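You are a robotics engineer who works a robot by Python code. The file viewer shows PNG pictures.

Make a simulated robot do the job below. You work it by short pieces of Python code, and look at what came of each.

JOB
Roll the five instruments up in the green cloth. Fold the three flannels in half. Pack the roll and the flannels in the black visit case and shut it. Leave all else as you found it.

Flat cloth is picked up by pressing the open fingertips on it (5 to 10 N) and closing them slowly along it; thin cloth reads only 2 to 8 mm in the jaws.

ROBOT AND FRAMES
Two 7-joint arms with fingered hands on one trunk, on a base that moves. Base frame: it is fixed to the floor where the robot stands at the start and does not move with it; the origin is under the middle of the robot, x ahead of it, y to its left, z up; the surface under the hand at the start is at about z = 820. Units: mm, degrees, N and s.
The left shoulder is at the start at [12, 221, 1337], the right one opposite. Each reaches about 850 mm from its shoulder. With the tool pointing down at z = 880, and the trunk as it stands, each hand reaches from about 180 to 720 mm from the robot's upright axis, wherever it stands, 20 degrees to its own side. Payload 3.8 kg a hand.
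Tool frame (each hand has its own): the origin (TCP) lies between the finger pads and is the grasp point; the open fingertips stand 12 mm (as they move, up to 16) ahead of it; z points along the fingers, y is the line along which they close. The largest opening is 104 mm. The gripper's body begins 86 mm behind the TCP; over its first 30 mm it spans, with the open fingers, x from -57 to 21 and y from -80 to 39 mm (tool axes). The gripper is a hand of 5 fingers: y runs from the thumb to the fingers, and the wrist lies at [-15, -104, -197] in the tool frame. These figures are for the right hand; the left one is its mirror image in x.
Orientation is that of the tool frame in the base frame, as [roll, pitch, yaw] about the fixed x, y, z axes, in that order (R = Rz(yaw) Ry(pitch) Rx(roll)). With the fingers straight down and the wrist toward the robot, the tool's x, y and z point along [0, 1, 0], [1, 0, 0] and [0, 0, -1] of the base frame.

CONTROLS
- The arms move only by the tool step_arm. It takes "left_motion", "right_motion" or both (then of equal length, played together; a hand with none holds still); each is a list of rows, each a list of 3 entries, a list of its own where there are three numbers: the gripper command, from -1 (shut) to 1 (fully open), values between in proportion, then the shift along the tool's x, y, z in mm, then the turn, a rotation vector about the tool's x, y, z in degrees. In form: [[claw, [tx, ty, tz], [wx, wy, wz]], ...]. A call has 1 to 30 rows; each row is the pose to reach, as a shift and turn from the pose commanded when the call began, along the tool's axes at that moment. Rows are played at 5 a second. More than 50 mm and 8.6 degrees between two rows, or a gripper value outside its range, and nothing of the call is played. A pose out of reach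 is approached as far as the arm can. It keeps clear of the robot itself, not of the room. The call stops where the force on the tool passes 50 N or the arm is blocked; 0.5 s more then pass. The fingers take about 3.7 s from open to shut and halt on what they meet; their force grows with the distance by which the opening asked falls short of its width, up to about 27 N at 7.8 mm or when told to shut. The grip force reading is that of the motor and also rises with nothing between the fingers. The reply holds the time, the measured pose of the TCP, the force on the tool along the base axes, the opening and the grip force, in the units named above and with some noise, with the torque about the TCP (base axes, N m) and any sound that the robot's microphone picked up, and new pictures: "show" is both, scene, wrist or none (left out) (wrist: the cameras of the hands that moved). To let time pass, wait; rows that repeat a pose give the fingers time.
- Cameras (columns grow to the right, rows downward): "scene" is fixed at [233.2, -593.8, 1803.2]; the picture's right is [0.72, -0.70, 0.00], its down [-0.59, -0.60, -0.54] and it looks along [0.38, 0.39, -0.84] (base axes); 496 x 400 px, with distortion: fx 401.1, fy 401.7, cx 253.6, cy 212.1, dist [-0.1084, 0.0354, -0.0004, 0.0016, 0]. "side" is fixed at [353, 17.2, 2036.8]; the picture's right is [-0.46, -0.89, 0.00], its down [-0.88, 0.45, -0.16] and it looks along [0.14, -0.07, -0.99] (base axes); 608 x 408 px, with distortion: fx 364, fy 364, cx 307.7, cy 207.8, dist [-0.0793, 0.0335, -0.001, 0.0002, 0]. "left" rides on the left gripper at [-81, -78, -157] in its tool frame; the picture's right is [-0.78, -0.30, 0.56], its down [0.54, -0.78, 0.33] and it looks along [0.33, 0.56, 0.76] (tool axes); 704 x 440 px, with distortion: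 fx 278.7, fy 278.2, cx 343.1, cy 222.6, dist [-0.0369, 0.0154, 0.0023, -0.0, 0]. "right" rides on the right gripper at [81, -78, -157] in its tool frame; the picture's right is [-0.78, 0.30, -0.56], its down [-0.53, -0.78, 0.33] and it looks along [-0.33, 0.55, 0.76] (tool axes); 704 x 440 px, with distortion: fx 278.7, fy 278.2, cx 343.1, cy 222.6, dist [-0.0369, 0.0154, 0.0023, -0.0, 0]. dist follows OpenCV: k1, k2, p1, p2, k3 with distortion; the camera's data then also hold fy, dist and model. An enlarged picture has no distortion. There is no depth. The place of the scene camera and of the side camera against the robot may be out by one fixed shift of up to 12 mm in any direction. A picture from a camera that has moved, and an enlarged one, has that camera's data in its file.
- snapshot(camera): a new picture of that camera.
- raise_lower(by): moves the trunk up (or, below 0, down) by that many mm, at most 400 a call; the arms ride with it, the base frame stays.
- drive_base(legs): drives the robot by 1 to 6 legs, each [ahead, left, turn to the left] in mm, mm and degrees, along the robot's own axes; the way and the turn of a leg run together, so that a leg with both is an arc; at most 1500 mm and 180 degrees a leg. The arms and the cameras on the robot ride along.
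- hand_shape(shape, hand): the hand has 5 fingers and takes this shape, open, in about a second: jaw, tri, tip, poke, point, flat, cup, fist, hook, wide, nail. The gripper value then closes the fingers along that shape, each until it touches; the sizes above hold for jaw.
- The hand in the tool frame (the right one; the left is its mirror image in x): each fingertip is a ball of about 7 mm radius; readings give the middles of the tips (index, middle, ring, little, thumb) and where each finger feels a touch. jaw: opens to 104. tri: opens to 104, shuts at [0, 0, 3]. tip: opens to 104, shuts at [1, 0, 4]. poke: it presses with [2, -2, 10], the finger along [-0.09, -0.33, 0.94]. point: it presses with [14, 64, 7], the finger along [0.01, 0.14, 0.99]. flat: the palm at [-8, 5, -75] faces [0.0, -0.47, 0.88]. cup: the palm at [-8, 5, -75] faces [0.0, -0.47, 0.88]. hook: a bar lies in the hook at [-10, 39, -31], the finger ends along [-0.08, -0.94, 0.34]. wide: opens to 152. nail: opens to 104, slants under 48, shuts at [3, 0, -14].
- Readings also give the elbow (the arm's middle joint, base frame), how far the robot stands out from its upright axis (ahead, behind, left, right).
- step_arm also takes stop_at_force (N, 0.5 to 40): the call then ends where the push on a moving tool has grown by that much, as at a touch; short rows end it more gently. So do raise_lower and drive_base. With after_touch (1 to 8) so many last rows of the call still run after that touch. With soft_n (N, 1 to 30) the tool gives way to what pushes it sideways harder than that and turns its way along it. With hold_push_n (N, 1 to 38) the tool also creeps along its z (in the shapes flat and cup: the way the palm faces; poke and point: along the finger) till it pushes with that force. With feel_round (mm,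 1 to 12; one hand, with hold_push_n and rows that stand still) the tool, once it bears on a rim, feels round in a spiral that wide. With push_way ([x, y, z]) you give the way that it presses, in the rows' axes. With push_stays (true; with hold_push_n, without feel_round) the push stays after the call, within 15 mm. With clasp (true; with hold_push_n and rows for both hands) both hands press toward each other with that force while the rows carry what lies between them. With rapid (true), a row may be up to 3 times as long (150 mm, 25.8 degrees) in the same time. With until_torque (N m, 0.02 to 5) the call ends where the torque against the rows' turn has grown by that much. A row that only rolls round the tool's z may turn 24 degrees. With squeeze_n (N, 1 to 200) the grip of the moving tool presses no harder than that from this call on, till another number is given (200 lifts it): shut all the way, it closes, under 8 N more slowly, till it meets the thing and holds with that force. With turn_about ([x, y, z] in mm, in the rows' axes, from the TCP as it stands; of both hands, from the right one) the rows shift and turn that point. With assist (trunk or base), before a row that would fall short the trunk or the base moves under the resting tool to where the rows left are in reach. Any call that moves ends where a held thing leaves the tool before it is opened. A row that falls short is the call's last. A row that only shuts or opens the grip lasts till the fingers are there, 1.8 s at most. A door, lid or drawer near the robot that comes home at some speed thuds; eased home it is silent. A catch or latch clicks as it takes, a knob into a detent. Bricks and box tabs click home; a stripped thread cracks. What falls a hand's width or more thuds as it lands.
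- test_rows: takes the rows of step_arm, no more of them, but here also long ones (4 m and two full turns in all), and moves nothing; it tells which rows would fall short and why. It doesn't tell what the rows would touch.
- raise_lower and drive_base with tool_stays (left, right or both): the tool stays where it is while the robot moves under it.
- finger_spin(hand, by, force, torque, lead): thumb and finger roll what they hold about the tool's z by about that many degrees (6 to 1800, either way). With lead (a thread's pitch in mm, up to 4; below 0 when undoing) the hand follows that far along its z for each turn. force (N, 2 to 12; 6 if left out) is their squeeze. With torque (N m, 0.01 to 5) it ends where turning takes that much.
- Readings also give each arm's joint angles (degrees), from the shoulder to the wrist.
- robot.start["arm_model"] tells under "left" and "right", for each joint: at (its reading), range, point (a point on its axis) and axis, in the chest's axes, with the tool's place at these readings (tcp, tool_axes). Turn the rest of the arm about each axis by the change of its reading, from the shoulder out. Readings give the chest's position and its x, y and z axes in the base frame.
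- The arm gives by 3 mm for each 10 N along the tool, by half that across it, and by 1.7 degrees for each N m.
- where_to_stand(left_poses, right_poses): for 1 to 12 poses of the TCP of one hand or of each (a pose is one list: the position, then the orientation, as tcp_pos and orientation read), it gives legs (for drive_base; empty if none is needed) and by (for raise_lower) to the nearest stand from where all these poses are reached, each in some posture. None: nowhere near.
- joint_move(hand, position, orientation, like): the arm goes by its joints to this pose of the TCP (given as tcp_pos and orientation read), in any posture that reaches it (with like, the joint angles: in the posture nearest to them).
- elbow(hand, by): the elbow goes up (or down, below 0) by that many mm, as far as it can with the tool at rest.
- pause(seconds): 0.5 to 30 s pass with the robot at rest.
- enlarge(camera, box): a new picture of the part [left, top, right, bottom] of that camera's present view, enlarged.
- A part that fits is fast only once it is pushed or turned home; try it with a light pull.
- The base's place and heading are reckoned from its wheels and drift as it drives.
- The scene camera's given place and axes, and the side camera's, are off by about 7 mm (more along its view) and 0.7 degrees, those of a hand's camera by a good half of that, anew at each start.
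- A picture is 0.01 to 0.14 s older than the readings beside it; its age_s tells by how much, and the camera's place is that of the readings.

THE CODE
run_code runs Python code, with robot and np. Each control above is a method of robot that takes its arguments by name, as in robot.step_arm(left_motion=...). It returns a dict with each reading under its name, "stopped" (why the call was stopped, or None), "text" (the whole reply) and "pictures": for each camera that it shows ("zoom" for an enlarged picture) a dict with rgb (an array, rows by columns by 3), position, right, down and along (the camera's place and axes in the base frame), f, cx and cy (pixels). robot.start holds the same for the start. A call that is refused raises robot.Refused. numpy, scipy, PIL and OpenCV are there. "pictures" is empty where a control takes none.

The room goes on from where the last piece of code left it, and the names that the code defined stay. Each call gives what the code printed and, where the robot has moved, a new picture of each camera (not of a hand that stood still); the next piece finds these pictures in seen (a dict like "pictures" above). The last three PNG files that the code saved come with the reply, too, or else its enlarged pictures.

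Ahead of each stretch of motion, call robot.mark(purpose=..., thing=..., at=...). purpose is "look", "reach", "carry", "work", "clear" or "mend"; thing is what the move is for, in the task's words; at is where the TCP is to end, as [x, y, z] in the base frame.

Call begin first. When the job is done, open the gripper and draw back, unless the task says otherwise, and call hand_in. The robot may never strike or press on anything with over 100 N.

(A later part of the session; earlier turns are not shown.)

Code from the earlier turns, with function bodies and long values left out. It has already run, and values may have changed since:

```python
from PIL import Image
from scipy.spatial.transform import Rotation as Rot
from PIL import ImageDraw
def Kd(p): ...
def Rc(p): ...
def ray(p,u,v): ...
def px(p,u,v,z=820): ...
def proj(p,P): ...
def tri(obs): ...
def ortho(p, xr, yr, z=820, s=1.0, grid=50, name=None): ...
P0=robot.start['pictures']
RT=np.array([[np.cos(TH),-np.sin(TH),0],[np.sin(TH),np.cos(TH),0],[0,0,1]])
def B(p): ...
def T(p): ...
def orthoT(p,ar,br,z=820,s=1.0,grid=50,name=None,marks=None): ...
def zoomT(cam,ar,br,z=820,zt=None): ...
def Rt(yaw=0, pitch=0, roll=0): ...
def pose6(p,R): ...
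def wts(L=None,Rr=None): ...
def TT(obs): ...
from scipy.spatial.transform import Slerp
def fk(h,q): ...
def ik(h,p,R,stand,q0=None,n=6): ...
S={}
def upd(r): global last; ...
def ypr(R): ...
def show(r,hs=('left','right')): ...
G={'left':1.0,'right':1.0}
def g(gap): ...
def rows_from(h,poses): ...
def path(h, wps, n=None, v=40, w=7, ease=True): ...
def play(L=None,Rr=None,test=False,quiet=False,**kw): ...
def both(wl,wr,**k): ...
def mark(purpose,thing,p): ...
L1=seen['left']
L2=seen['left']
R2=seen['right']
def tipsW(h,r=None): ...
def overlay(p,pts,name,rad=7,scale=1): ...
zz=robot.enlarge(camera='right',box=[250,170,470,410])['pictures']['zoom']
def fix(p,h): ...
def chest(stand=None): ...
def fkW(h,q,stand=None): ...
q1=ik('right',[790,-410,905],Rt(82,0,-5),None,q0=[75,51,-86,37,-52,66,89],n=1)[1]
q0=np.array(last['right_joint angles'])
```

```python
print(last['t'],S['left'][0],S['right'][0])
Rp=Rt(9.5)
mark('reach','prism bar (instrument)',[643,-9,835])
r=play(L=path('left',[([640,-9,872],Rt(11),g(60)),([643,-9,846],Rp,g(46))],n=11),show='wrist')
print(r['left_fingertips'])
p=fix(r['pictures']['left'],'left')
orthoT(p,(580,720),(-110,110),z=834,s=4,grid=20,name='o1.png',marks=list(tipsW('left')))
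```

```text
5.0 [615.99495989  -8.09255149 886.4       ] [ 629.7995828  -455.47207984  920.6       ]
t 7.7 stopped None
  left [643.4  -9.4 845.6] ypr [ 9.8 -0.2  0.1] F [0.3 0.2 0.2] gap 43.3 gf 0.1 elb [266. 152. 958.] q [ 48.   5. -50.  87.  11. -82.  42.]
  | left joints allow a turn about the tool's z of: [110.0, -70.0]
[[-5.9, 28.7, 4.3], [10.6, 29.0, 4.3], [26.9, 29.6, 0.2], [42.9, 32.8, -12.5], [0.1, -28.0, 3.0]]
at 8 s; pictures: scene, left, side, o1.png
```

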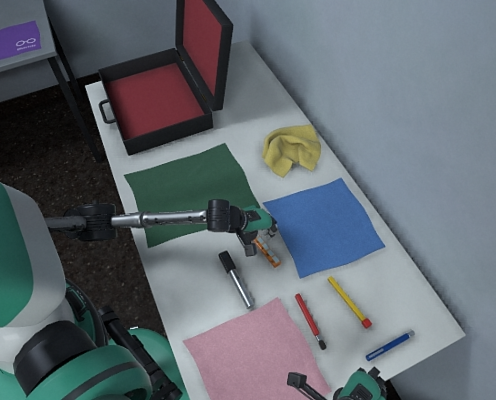

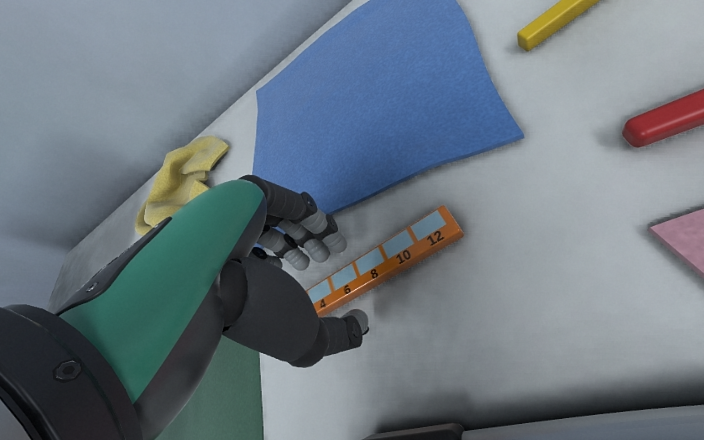

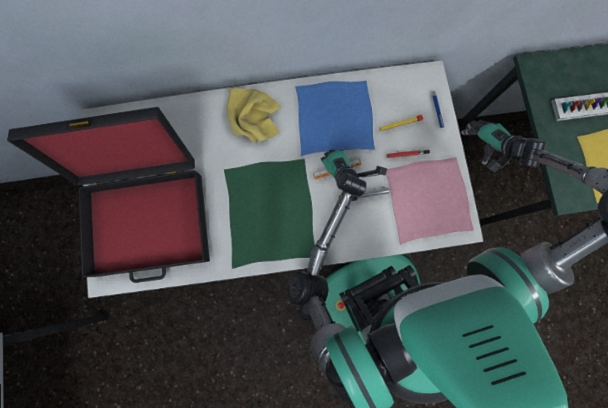

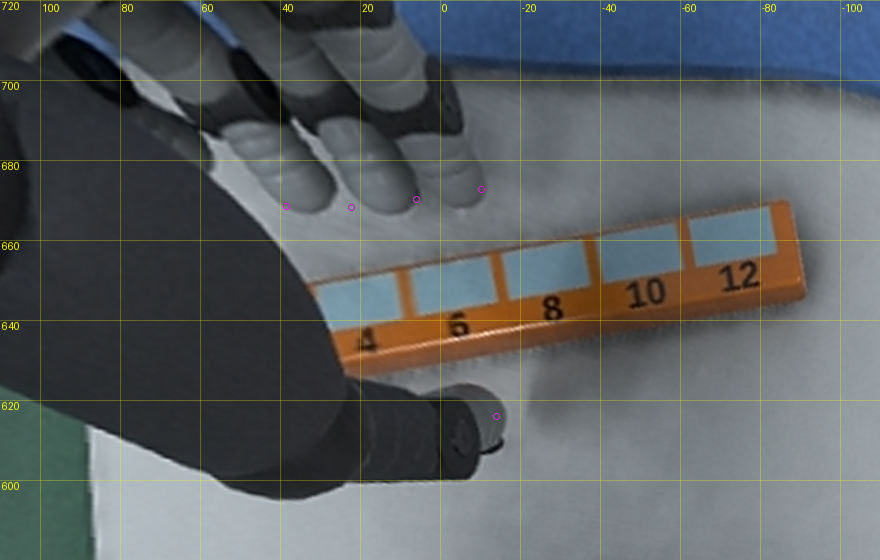

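```python
def line(h,p,R=None,gr=None,step=2.0,n=None):
    p0,Rs=S[h]; p=np.array(p,float); R=Rs if R is None else R; gr=G[h] if gr is None else gr
    n=n or max(1,int(np.ceil(np.linalg.norm(p-p0)/step))); sl=Slerp([0,1],Rot.from_matrix([Rs,R]))
    return [(p0+(p-p0)*k/n,sl(k/n).as_matrix(),G[h]+(gr-G[h])*k/n) for k in range(1,n+1)]
def go(h,poses,**kw): return play(L=poses,**kw) if h=='left' else play(Rr=poses,**kw)
r=go('left',line('left',[644,-9,838],Rp,n=2)+[(np.array([644,-9,z]),Rp,G['left']) for z in np.arange(836,825,-1.5)],stop_at_force=3)
print(tipsW('left').round(1))
```

```text
t 10.2 stopped stopped in row 10 (left hand): the force on the tool changed by as much as was asked; the commanded pose now lies on the row's line, as far along as the tool got
  left [644.   -9.3 830.8] ypr [ 9.3  0.1 -0.2] F [ 0.2 -0.3  2.4] gap 45.9 gf 0.0 elb [262. 152. 953.] q [ 47.   6. -50.  86.  10. -79.  41.]
  | left_touch: [-, -, -, -, [-3.6, -34.8, 12.1]]
  | left joints allow a turn about the tool's z of: [110.0, -70.0]
  | stopped in row 10 (left hand): the force on the tool changed by as much as was asked; the commanded pose now lies on the row's line, as far along as the tool got
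[[674.7 -10.1 826.9]
 [671.7   6.7 826.4]
 [668.9  22.  830.6]
 [669.4  38.3 843.2]
 [613.2 -14.  828.3]]
at 10 s; pictures: scene, left, side
```

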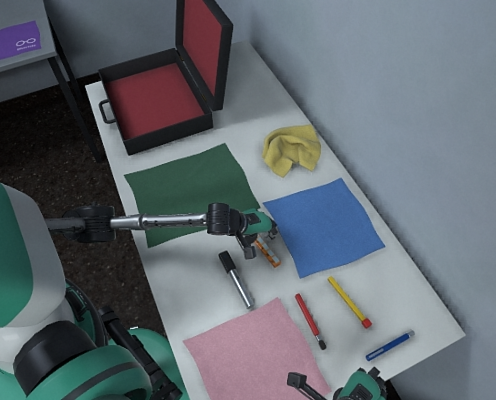

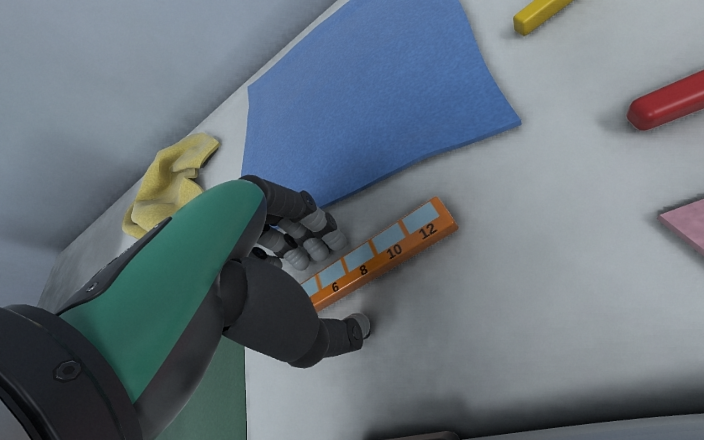

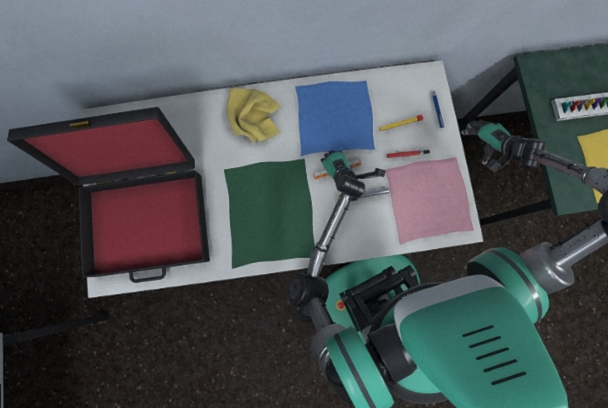

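```python
p=np.array([644,-9,832.3])
r=go('left',[(p,Rp,g(40)),(p,Rp,-1),(p,Rp,-1)],squeeze_n=12)
if 15<r['left_finger_gap']<28:
    mark('carry','prism bar (instrument)',[524,236,838])
    r=go('left',path('left',[([643,-7,860],Rp,-1),([620,40,885],Rt(8),-1),([535,215,875],Rt(0),-1),([524,236,843],Rt(0),-1)]),show='wrist')
    pl=fix(r['pictures']['left'],'left'); orthoT(pl,(400,720),(60,400),z=821,s=2.5,grid=20,name='o1.png')
```

```text
t 11.7 stopped None
  left [644.4  -8.3 831.3] ypr [ 9.3  0.2 -0.2] F [-0.1 -0.  -0.2] gap 29.0 gf 0.1 elb [262. 152. 953.] q [ 47.   6. -50.  86.  10. -79.  41.]
  | left joints allow a turn about the tool's z of: [110.0, -70.0]
at 12 s; pictures: scene, left, side
```

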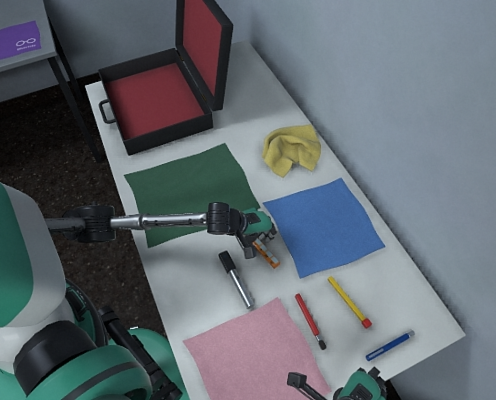

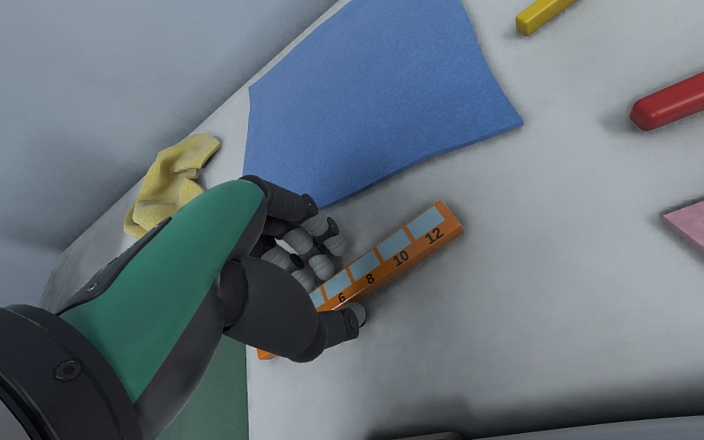

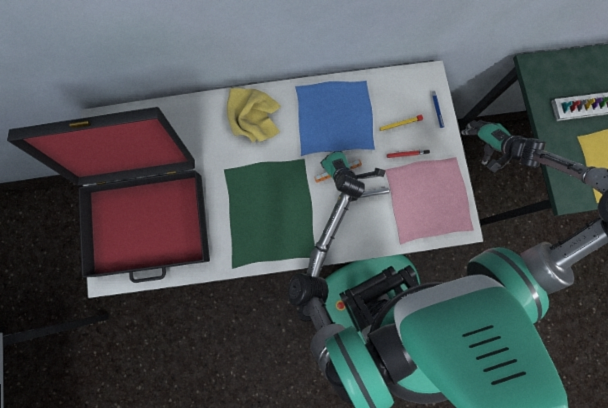

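```python
r=upd(robot.pause(seconds=0.5)); show(r,['left']); print(r['left_fingertips'])
pl=fix(seen['left'],'left'); orthoT(pl,(580,720),(-110,110),z=834,s=4,grid=20,name='o1.png',marks=list(tipsW('left')))
```

```text
t 12.4 stopped None
  left [644.5  -8.4 831.4] ypr [ 9.3  0.2 -0.2] F [-0.1 -0.1 -0.3] gap 24.4 gf 11.9 elb [262. 153. 954.] q [ 47.   6. -50.  86.  10. -79.  41.]
  | left_touch: [-, [10.1, 5.4, 4.0], -, -, [0.6, -16.6, 3.3]]
[[-6.2, 24.6, 4.2], [11.2, 10.0, 4.6], [27.8, 11.1, 0.2], [43.4, 10.2, -12.1], [-0.1, -22.0, 3.6]]
at 12 s; pictures: scene, left, side, o1.png
```

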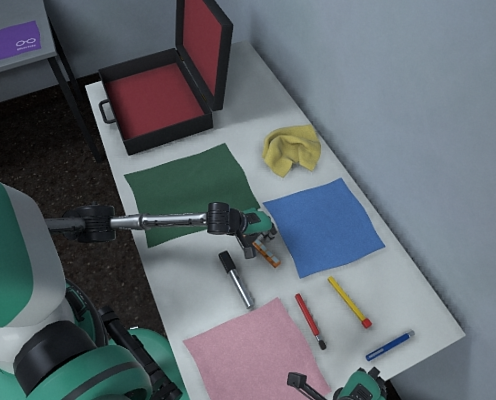

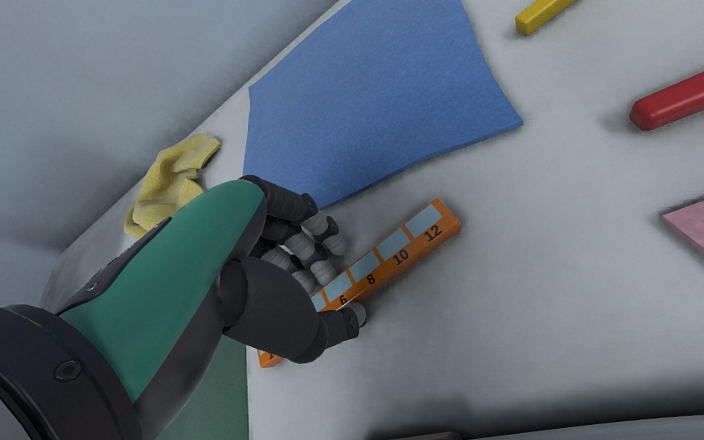

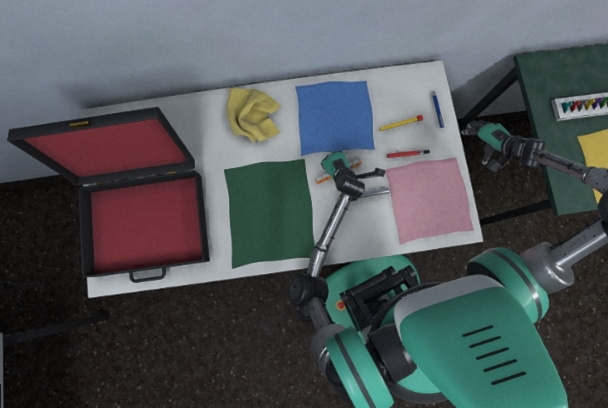

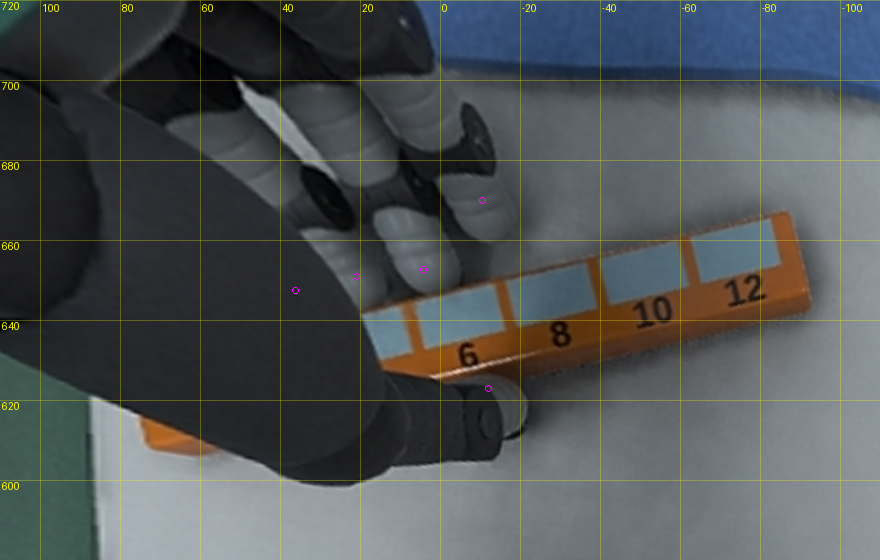

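```python
mark('carry','prism bar (instrument)',[528,236,838])
r=go('left',path('left',[([644,-8,850],Rp,-1),([625,35,872],Rt(8),-1),([540,210,868],Rt(-2),-1),([530,236,848],Rt(-2),-1)],v=32),show='wrist')
print(r['left_fingertips'])
pl=fix(r['pictures']['left'],'left'); orthoT(pl,(420,640),(80,360),z=S['left'][0][2]+2.5,s=3,grid=20,name='o1.png',marks=list(tipsW('left')))
orthoT(pl,(340,720),(60,400),z=821,s=2,grid=20,name='o2.png')
```

```text
t 15.4 stopped None
  left [529.  235.9 849.5] ypr [-1.7 -0.4  0.3] F [ 0.2 -0.2  0. ] gap 16.9 gf 11.7 elb [108. 309. 984.] q [ 31.  47. -28. 109.  45. -69.  13.]
  | left_touch: [[-6.2, 10.4, 2.7], [10.7, 7.0, 5.3], [25.6, 4.3, 1.7], -, [0.6, -13.9, 2.8]]
  | left joints allow a turn about the tool's z of: [180.0, -80.0]
[[-6.4, 17.2, 2.6], [12.9, 11.6, 5.7], [26.5, 8.5, -0.3], [43.5, 10.9, -12.5], [0.3, -18.8, 3.1]]
at 15 s; pictures: scene, left, side, o1.png, o2.png
```

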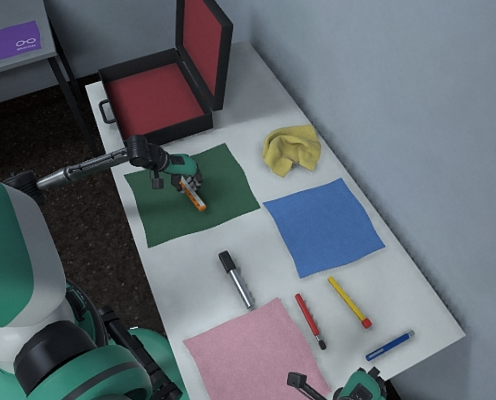

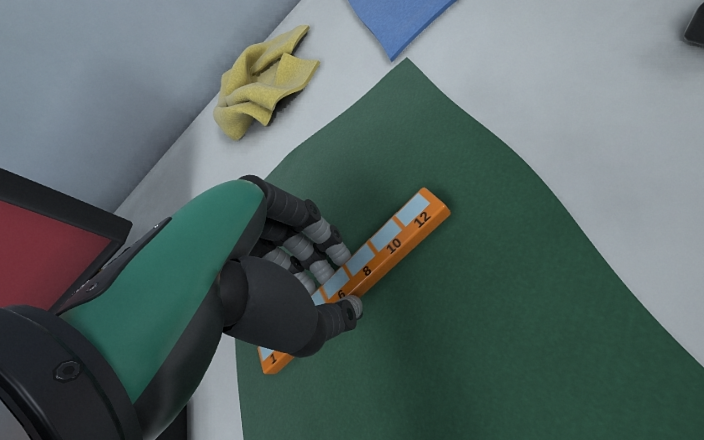

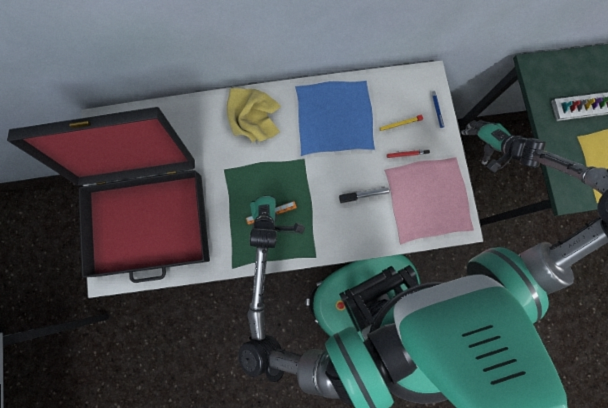

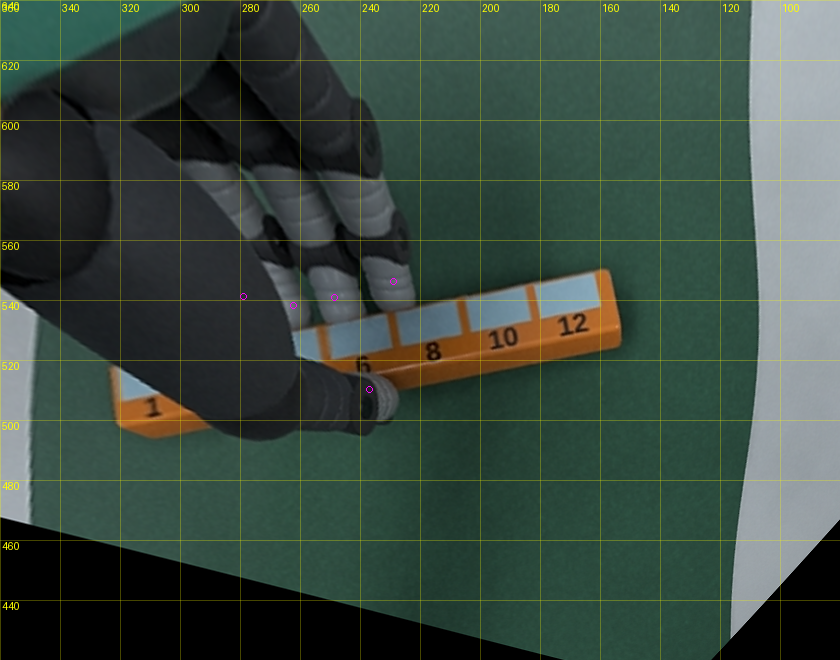

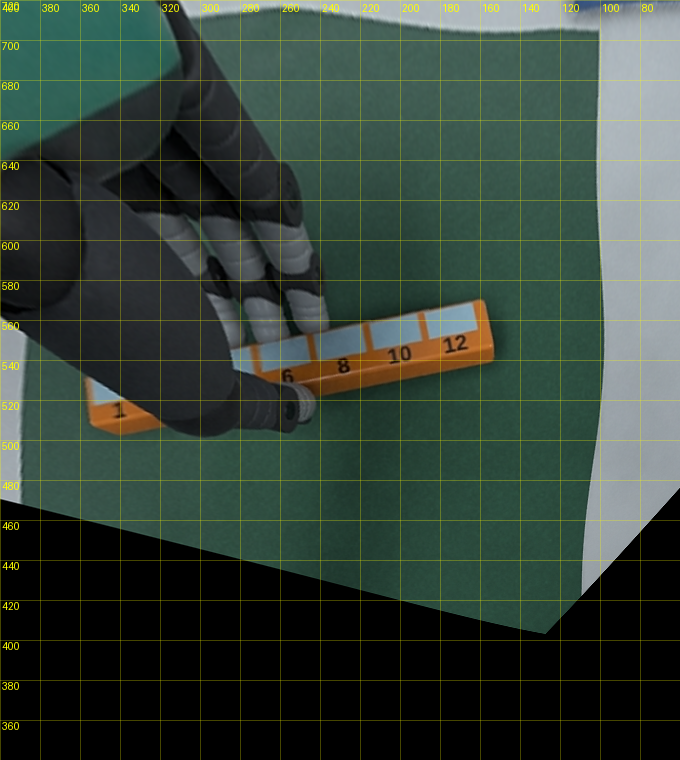

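```python
Rq=Rt(-12.5)
r=go('left',line('left',[531,240,840],Rq,n=3)+[(np.array([531,240,z]),Rq,-1) for z in np.arange(838.5,830,-1.2)],stop_at_force=2)
```

```text
t 18.2 stopped stopped in row 11 (left hand): the force on the tool changed by as much as was asked; the commanded pose now lies on the row's line, as far along as the tool got
  left [531.6 240.3 833.2] ypr [-12.4   0.2   0.1] F [-0.4  0.4  1.2] gap 16.2 gf 12.1 elb [108. 311. 987.] q [ 31.  48. -28. 103.  55. -64.  -2.]
  | left_touch: [-, [10.1, 5.5, 4.3], [26.3, 3.1, -0.1], -, [2.3, -14.9, 2.6]]
  | left joints allow a turn about the tool's z of: [160.0, -100.0]
  | stopped in row 11 (left hand): the force on the tool changed by as much as was asked; the commanded pose now lies on the row's line, as far along as the tool got
at 18 s; pictures: scene, left, side
```

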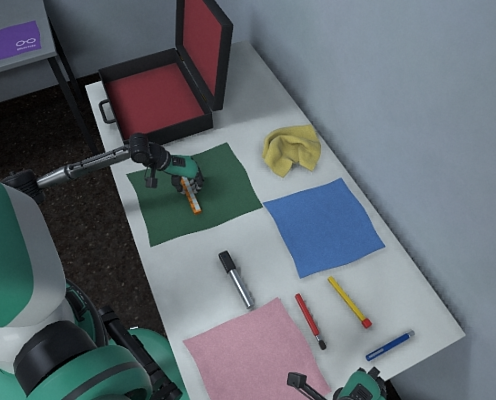

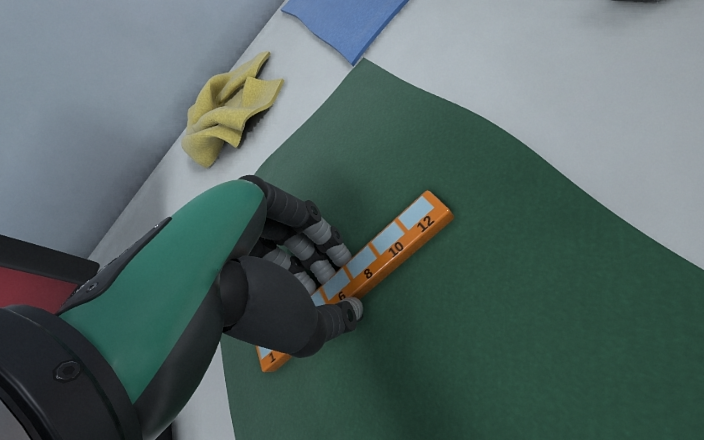

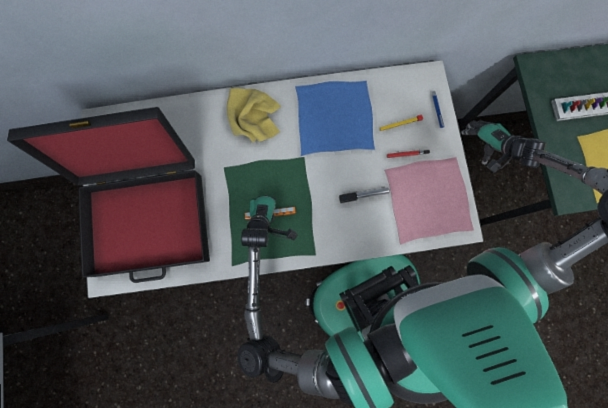

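```python
mark('clear','prism bar (instrument)',[531,240,865])
p=S['left'][0]+[0,0,1.2]
go('left',[(p,Rq,g(34)),(p,Rq,g(34))],quiet=True)
mark('reach','ophthalmoscope (instrument)',[539,-92,836])
Rs_=Rt(1)
r=go('left',path('left',[([531,238,865],Rq,g(36)),([533,190,890],Rt(-10),g(42)),([539,-60,885],Rt(0),g(50)),([539,-92,852],Rs_,g(50))]),show='wrist')
pl=fix(r['pictures']['left'],'left'); orthoT(pl,(470,620),(-200,40),z=831,s=4,grid=20,name='o1.png',marks=list(tipsW('left')))
zg=zoomT('side',(320,740),(60,470)); orthoT(zg,(320,740),(60,470),z=821,s=2,name='o2.png')
```

```text
t 22.2 stopped None
  left [539.6 -92.  853.6] ypr [ 1.  -0.3  0. ] F [0.  0.2 0.2] gap 48.9 gf 0.0 elb [237. 154. 933.] q [ 42.   8. -60. 108.   9. -91.  47.]
  | left joints allow a turn about the tool's z of: [210.0, -50.0]
at 22 s; pictures: scene, left, side, o1.png, o2.png
```

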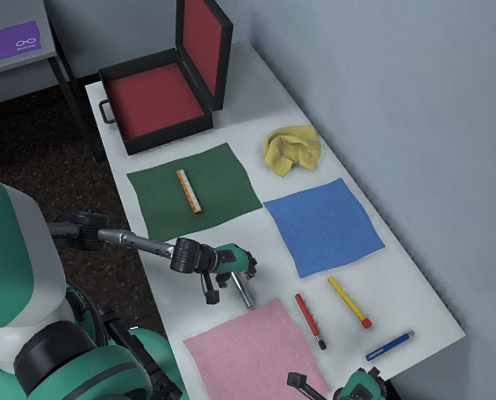

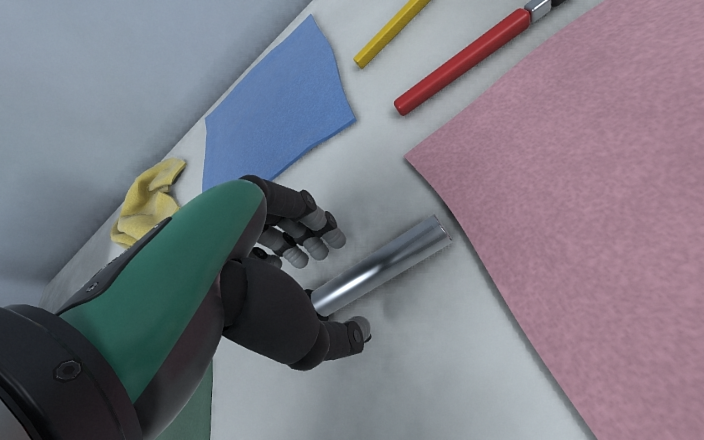

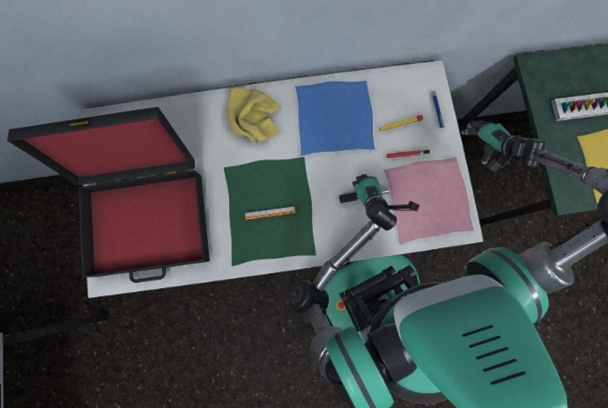

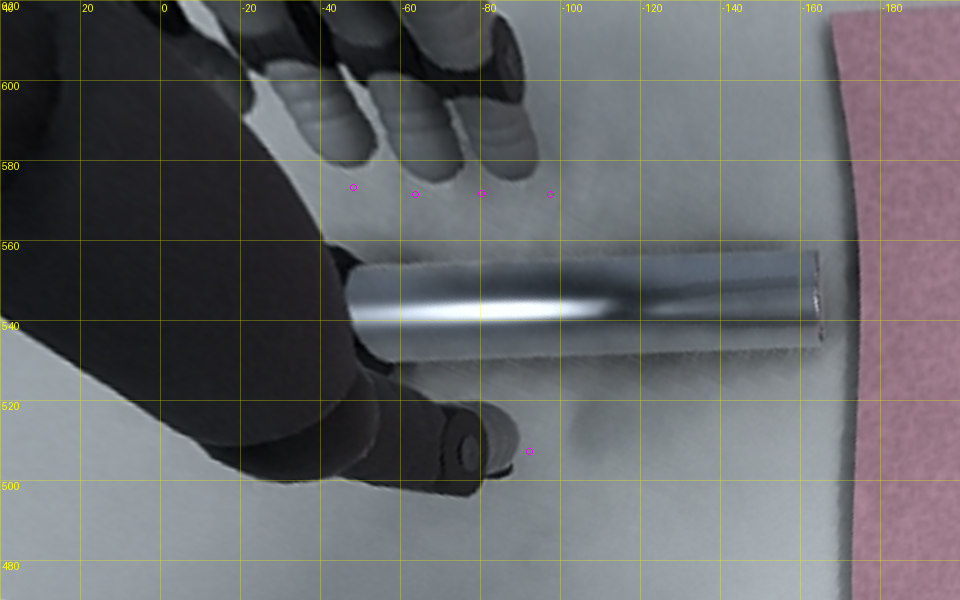

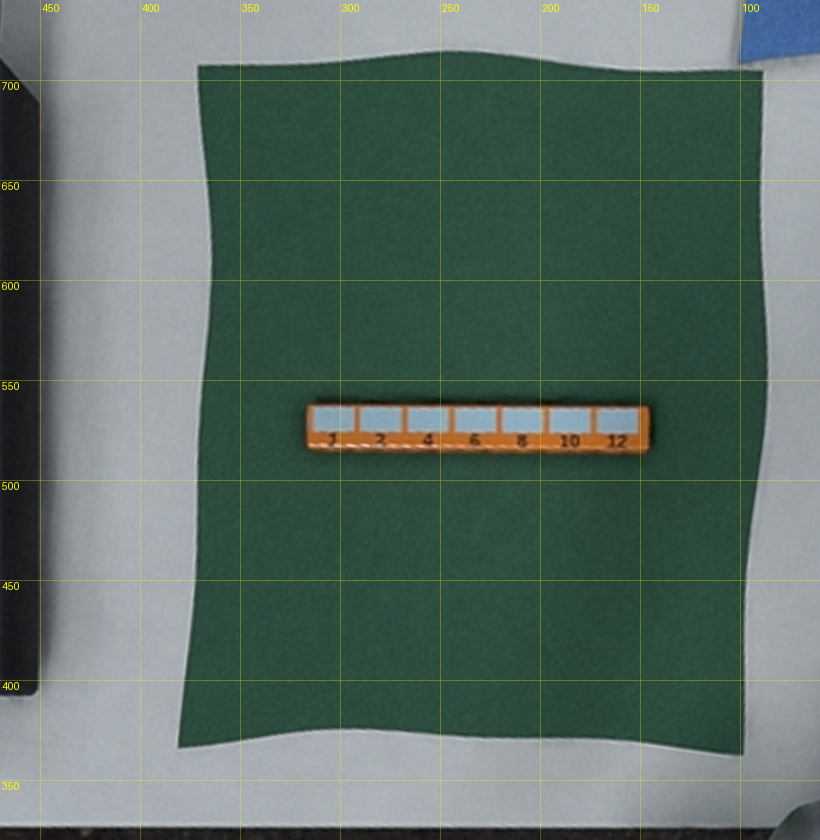

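```python
def grip(h,p=None,R=None,sq=12,gr=-1):
    p=S[h][0] if p is None else np.array(p,float); R=S[h][1] if R is None else R
    r=go(h,[(p,R,gr)],squeeze_n=sq,quiet=True)
    for k in range(4):
        if r[h+'_finger_force']>0.7*min(sq,25): break
        r=upd(robot.pause(seconds=0.5))
    show(r,[h]); print(r[h+'_fingertips']); return r
Rs_=Rt(2)
r=go('left',path('left',[([542.5,-91,834.2],Rs_,g(42))],n=4),quiet=True); show(r,['left'])
r=grip('left',[542.5,-91,834.2],Rs_,sq=16)
if 14<r['left_finger_gap']<28:
    mark('carry','ophthalmoscope (instrument)',[486,234,838])
    r=go('left',path('left',[([542,-88,858],Rs_,-1),([530,-40,880],Rt(2),-1),([490,200,880],Rt(0),-1),([485,234,858],Rt(0),-1)],v=32),show='wrist')
    print(r['left_fingertips'])
    pl=fix(r['pictures']['left'],'left'); orthoT(pl,(420,600),(100,360),z=S['left'][0][2]-2,s=3,grid=20,name='o1.png',marks=list(tipsW('left')))
    orthoT(pl,(420,600),(100,360),z=835,s=3,grid=20,name='o2.png')
```

```text
t 23.5 stopped None
  left [542.5 -90.5 833.9] ypr [ 2.1 -0.   0. ] F [-0.2  0.2 -0.4] gap 42.6 gf 0.1 elb [231. 157. 930.] q [ 41.   9. -61. 106.   8. -88.  49.]
  | left joints allow a turn about the tool's z of: [180.0, -50.0]
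t 24.8 stopped None
  left [542.6 -91.  834.2] ypr [ 2.  -0.  -0.1] F [-0.3  0.1  0.3] gap 18.1 gf 16.1 elb [231. 157. 930.] q [ 41.   9. -61. 106.   8. -88.  49.]
  | left_touch: [[-6.7, 9.1, 5.0], [10.6, 9.1, 5.0], [27.9, 8.5, 1.5], [43.0, 12.7, -6.8], [-0.4, -12.3, 5.0]]
[[-6.5, 14.7, 4.3], [11.3, 15.8, 3.4], [27.9, 13.8, 1.0], [43.0, 14.2, -11.8], [-0.6, -19.0, 3.6]]
t 28.3 stopped None
  left [485.4 234.2 857.5] ypr [-0.1  0.2  0. ] F [ 0.3  0.2 -1.7] gap 15.7 gf 15.9 elb [  64.  329. 1009.] q [ 24.  57. -25. 119.  47. -66.  20.]
  | left_touch: [[-5.9, 10.3, 5.5], [10.2, 8.4, 3.9], [27.6, 7.1, 2.4], -, [-1.0, -11.9, 4.4]]
  | left joints allow a turn about the tool's z of: [190.0, -70.0]
[[-6.0, 14.1, 3.6], [11.1, 14.2, 3.9], [27.5, 12.3, -0.1], [43.0, 11.6, -11.8], [-1.8, -16.6, 3.1]]
at 28 s; pictures: scene, left, side, o1.png, o2.png
```

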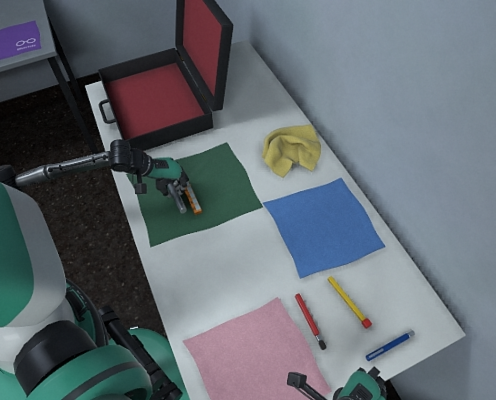

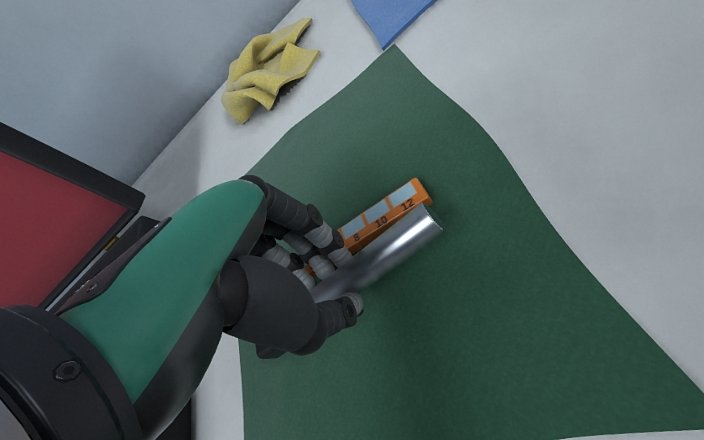

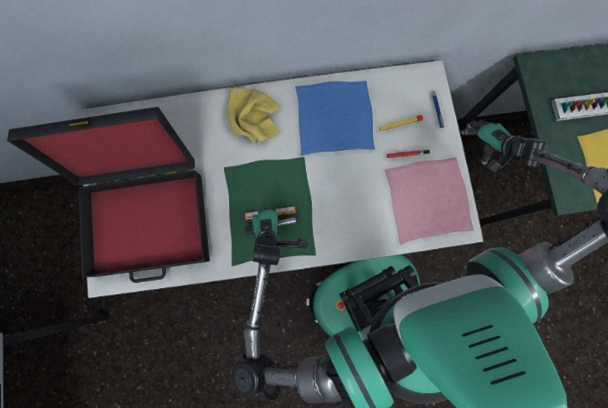

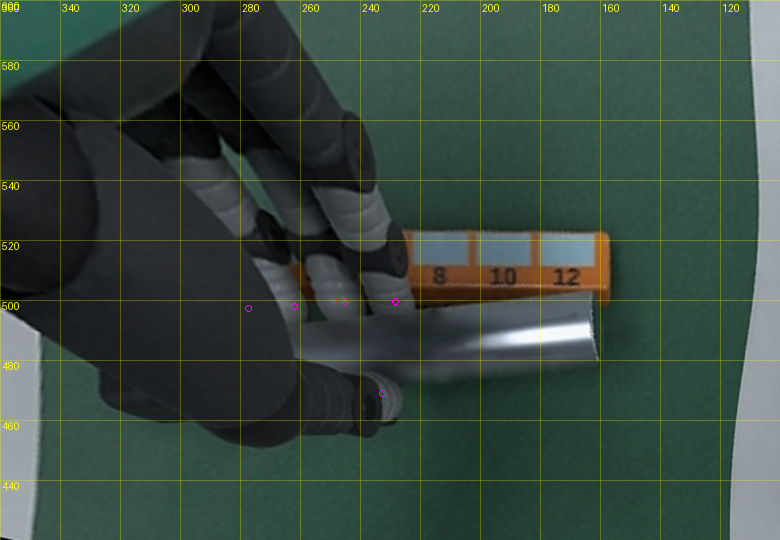

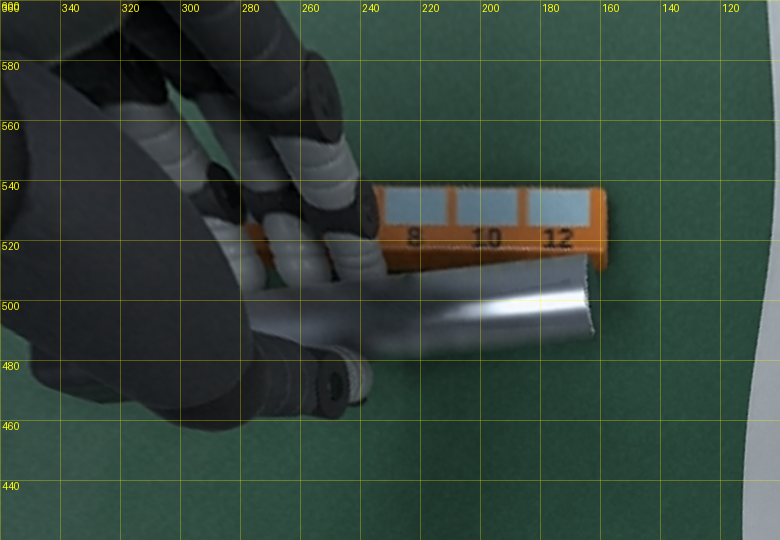

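```python
Rq=Rt(-5)
r=go('left',line('left',[488,231,845],Rq,n=3)+[(np.array([488,231,z]),Rq,-1) for z in np.arange(843.5,832,-1.2)],stop_at_force=2.5)
zg=zoomT('scene',(420,600),(100,360),zt=880)
```

```text
t 31.3 stopped stopped in row 12 (left hand): the force on the tool changed by as much as was asked; the commanded pose now lies on the row's line, as far along as the tool got
  left [487.8 230.9 837.4] ypr [-4.9  0.1  0.2] F [ 0.  -0.1  0. ] gap 15.8 gf 16.3 elb [  65.  327. 1004.] q [ 23.  56. -26. 116.  49. -62.  14.]
  | left_touch: [[-6.3, 10.1, 5.2], [10.3, 8.5, 3.7], [27.7, 6.2, 2.3], -, [0.4, -12.3, 4.6]]
  | left joints allow a turn about the tool's z of: [190.0, -110.0]
  | stopped in row 12 (left hand): the force on the tool changed by as much as was asked; the commanded pose now lies on the row's line, as far along as the tool got
at 31 s; pictures: scene, left, side, 069_zoom.png
```

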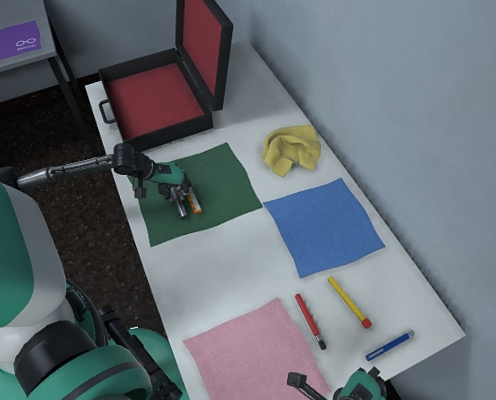

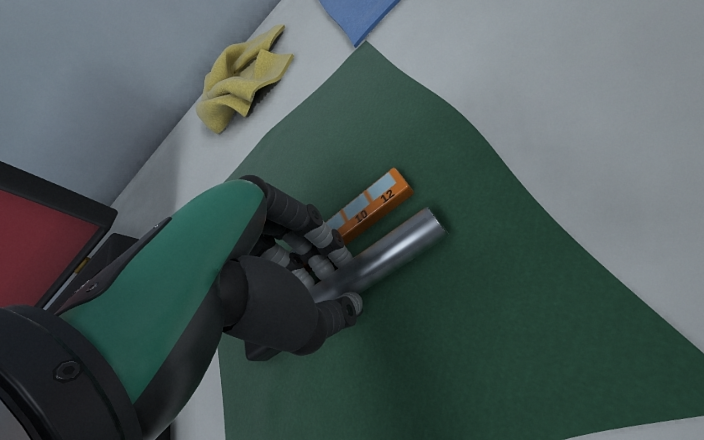

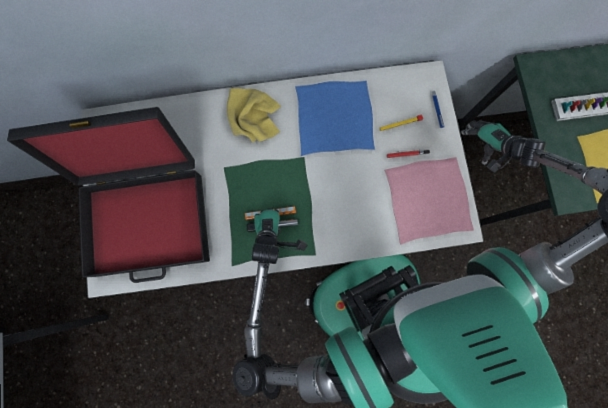

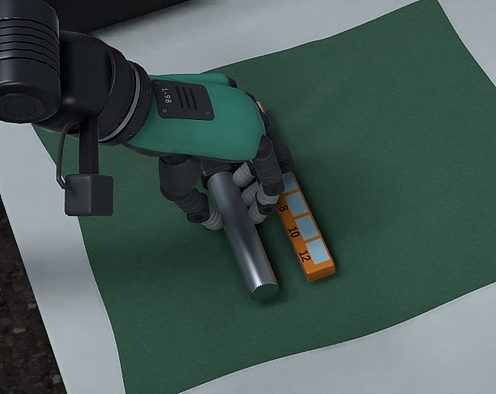

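```python
mark('clear','ophthalmoscope (instrument)',[420,310,945])
p=S['left'][0]+[-1,0,-0.5]
go('left',[(p,Rq,g(26)),(p,Rq,g(26))],quiet=True)
r=go('left',path('left',[([486,231,870],Rq,g(27)),([470,255,915],Rt(-3),g(40)),([420,310,945],Rt(0),g(50))],v=30),show='wrist')
mark('reach','penlight (instrument)',[800,-406,900])
Rpen=Rt(84,0,-7)
q1=ik('right',[795,-408,905],Rpen,None,q0=[75,51,-86,37,-52,66,89],n=1); print(q1)
ps=pose6([795,-408,905],Rpen)
r=upd(robot.joint_move(hand='right',position=ps[:3],orientation=ps[3:],like=[float(x) for x in q1[1]])); show(r,['right'])
pr=fix(robot.snapshot(camera='right')['pictures']['right'],'right'); orthoT(pr,(700,920),(-480,-280),z=827,s=4,grid=20,name='o1.png')
zg=zoomT('side',(420,600),(100,360)); orthoT(zg,(420,600),(100,360),z=832,s=3,grid=20,name='o2.png')
```

```text
t 34.5 stopped None
  left [420.6 310.5 945.2] ypr [ 0.1 -0.  -0. ] F [-0.  -0.5  0.3] gap 48.2 gf 0.1 elb [  -8.  354. 1094.] q [ -5.  75.  15. 124.  72. -63.  11.]
  | left joints allow a turn about the tool's z of: [180.0, -80.0]
(np.float64(0.0), array([ 75.,  60., -63.,  49., -68.,  77.,  94.]), array([ 446., -512., 1115.]))
t 37.6 stopped None
  right [ 795.1 -407.9  903.9] ypr [83.7 -0.  -6.9] F [-0.9 -0.   1.1] gap 103.7 gf 0.1 elb [ 446. -513. 1116.] q [ 76.  60. -65.  49. -66.  76.  94.]
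at 38 s; pictures: scene, right, left, side, o1.png, o2.png
```

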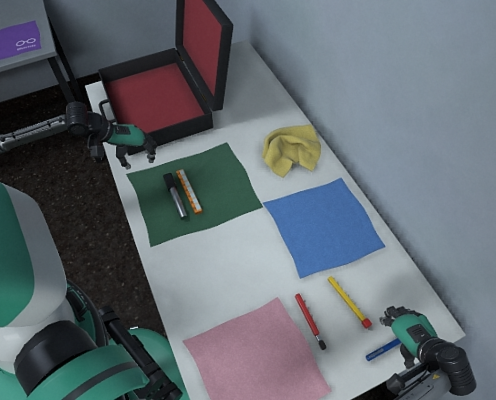

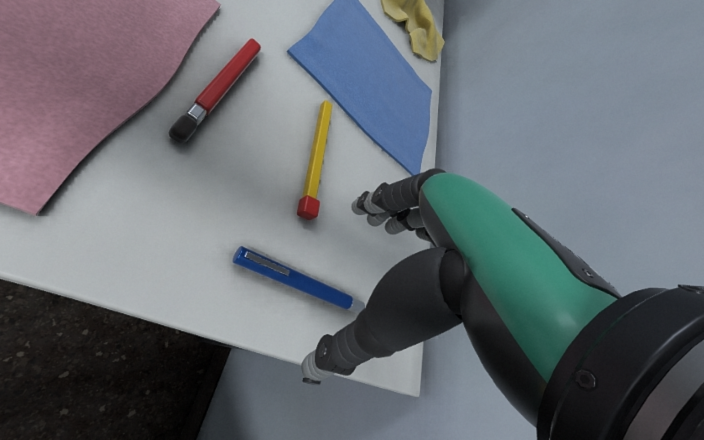

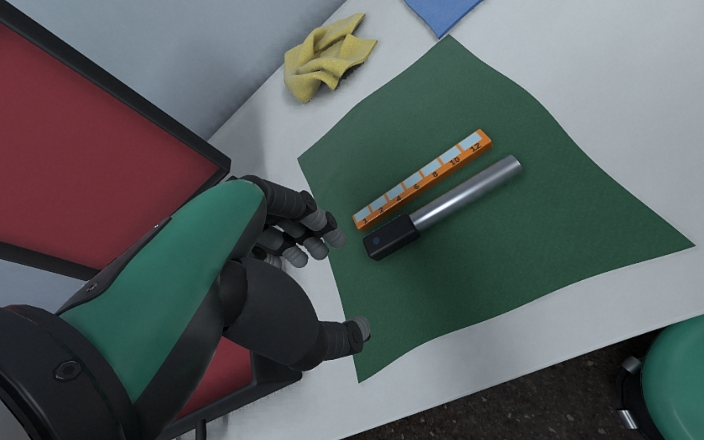

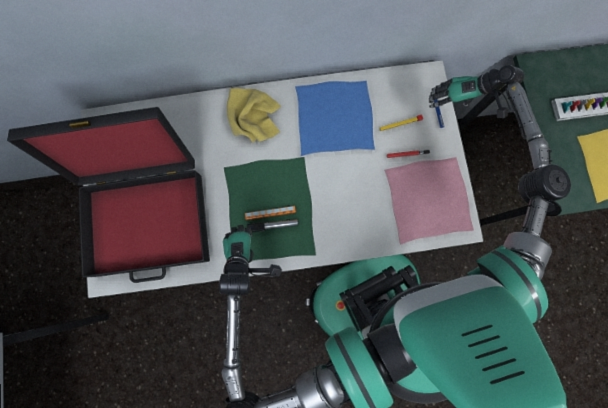

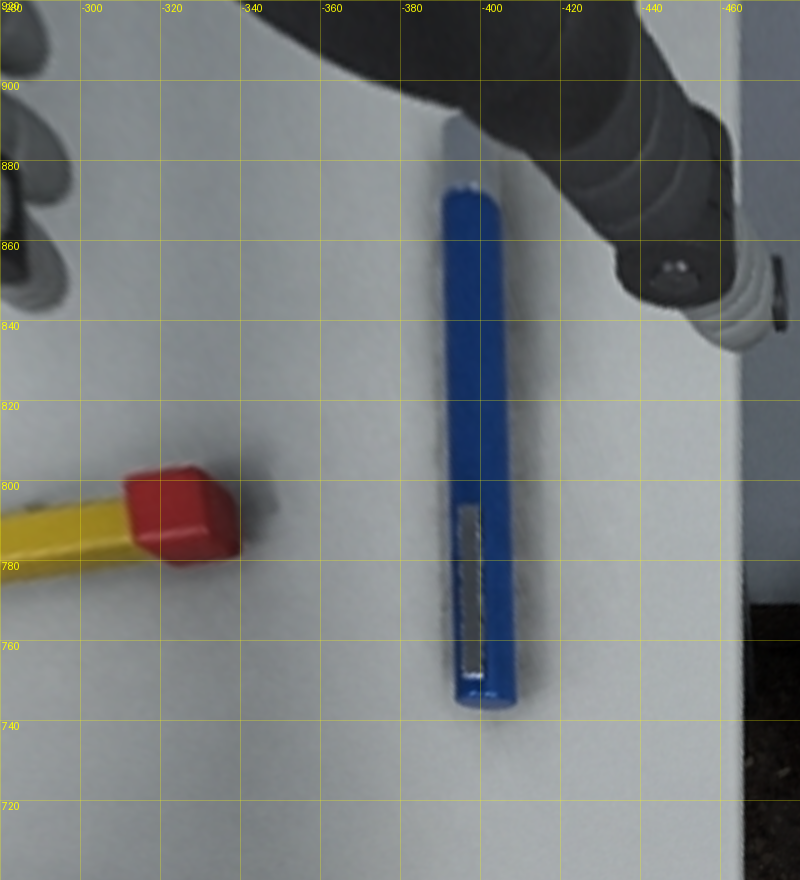

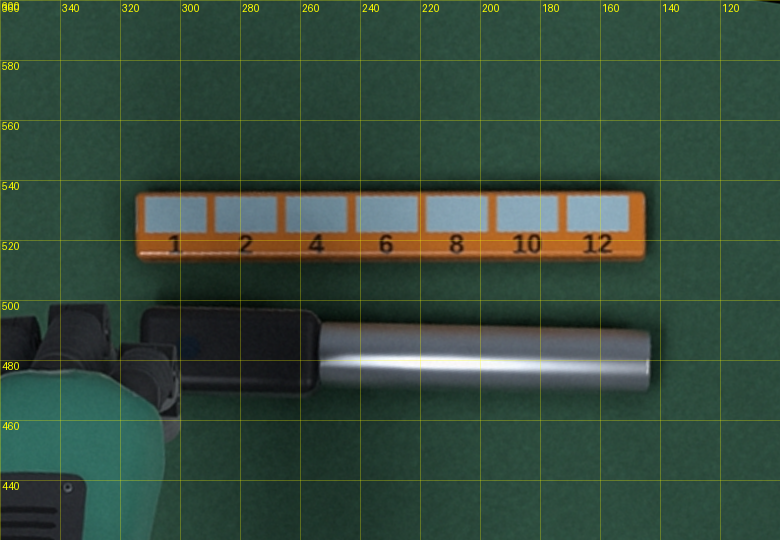

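```python
Rpen=Rt(86,0,-7)
pa=path('right',[([806,-400,870],Rpen,g(60)),([808,-399,842],Rpen,g(38))],n=13)
ok=play(Rr=pa+[(np.array([808,-399,829.]),Rpen,g(38))],test=True)
if ok:
    mark('reach','penlight (instrument)',[808,-399,833])
    r=go('right',pa,show='wrist')
    pr=fix(r['pictures']['right'],'right'); orthoT(pr,(720,900),(-480,-320),z=827,s=4,grid=20,name='o1.png',marks=list(tipsW('right')))
```

```text
TEST 14 every row is in reach
t 40.7 stopped None
  right [ 807.9 -399.1  842.7] ypr [86.3 -0.1 -7.2] F [-0.9 -0.1  1.5] gap 35.6 gf 0.0 elb [ 468. -471. 1094.] q [ 74.  50. -65.  33. -66.  76.  83.]
  | right joints allow a turn about the tool's z of: [50.0, 0.0]
at 41 s; pictures: scene, right, side, o1.png
```

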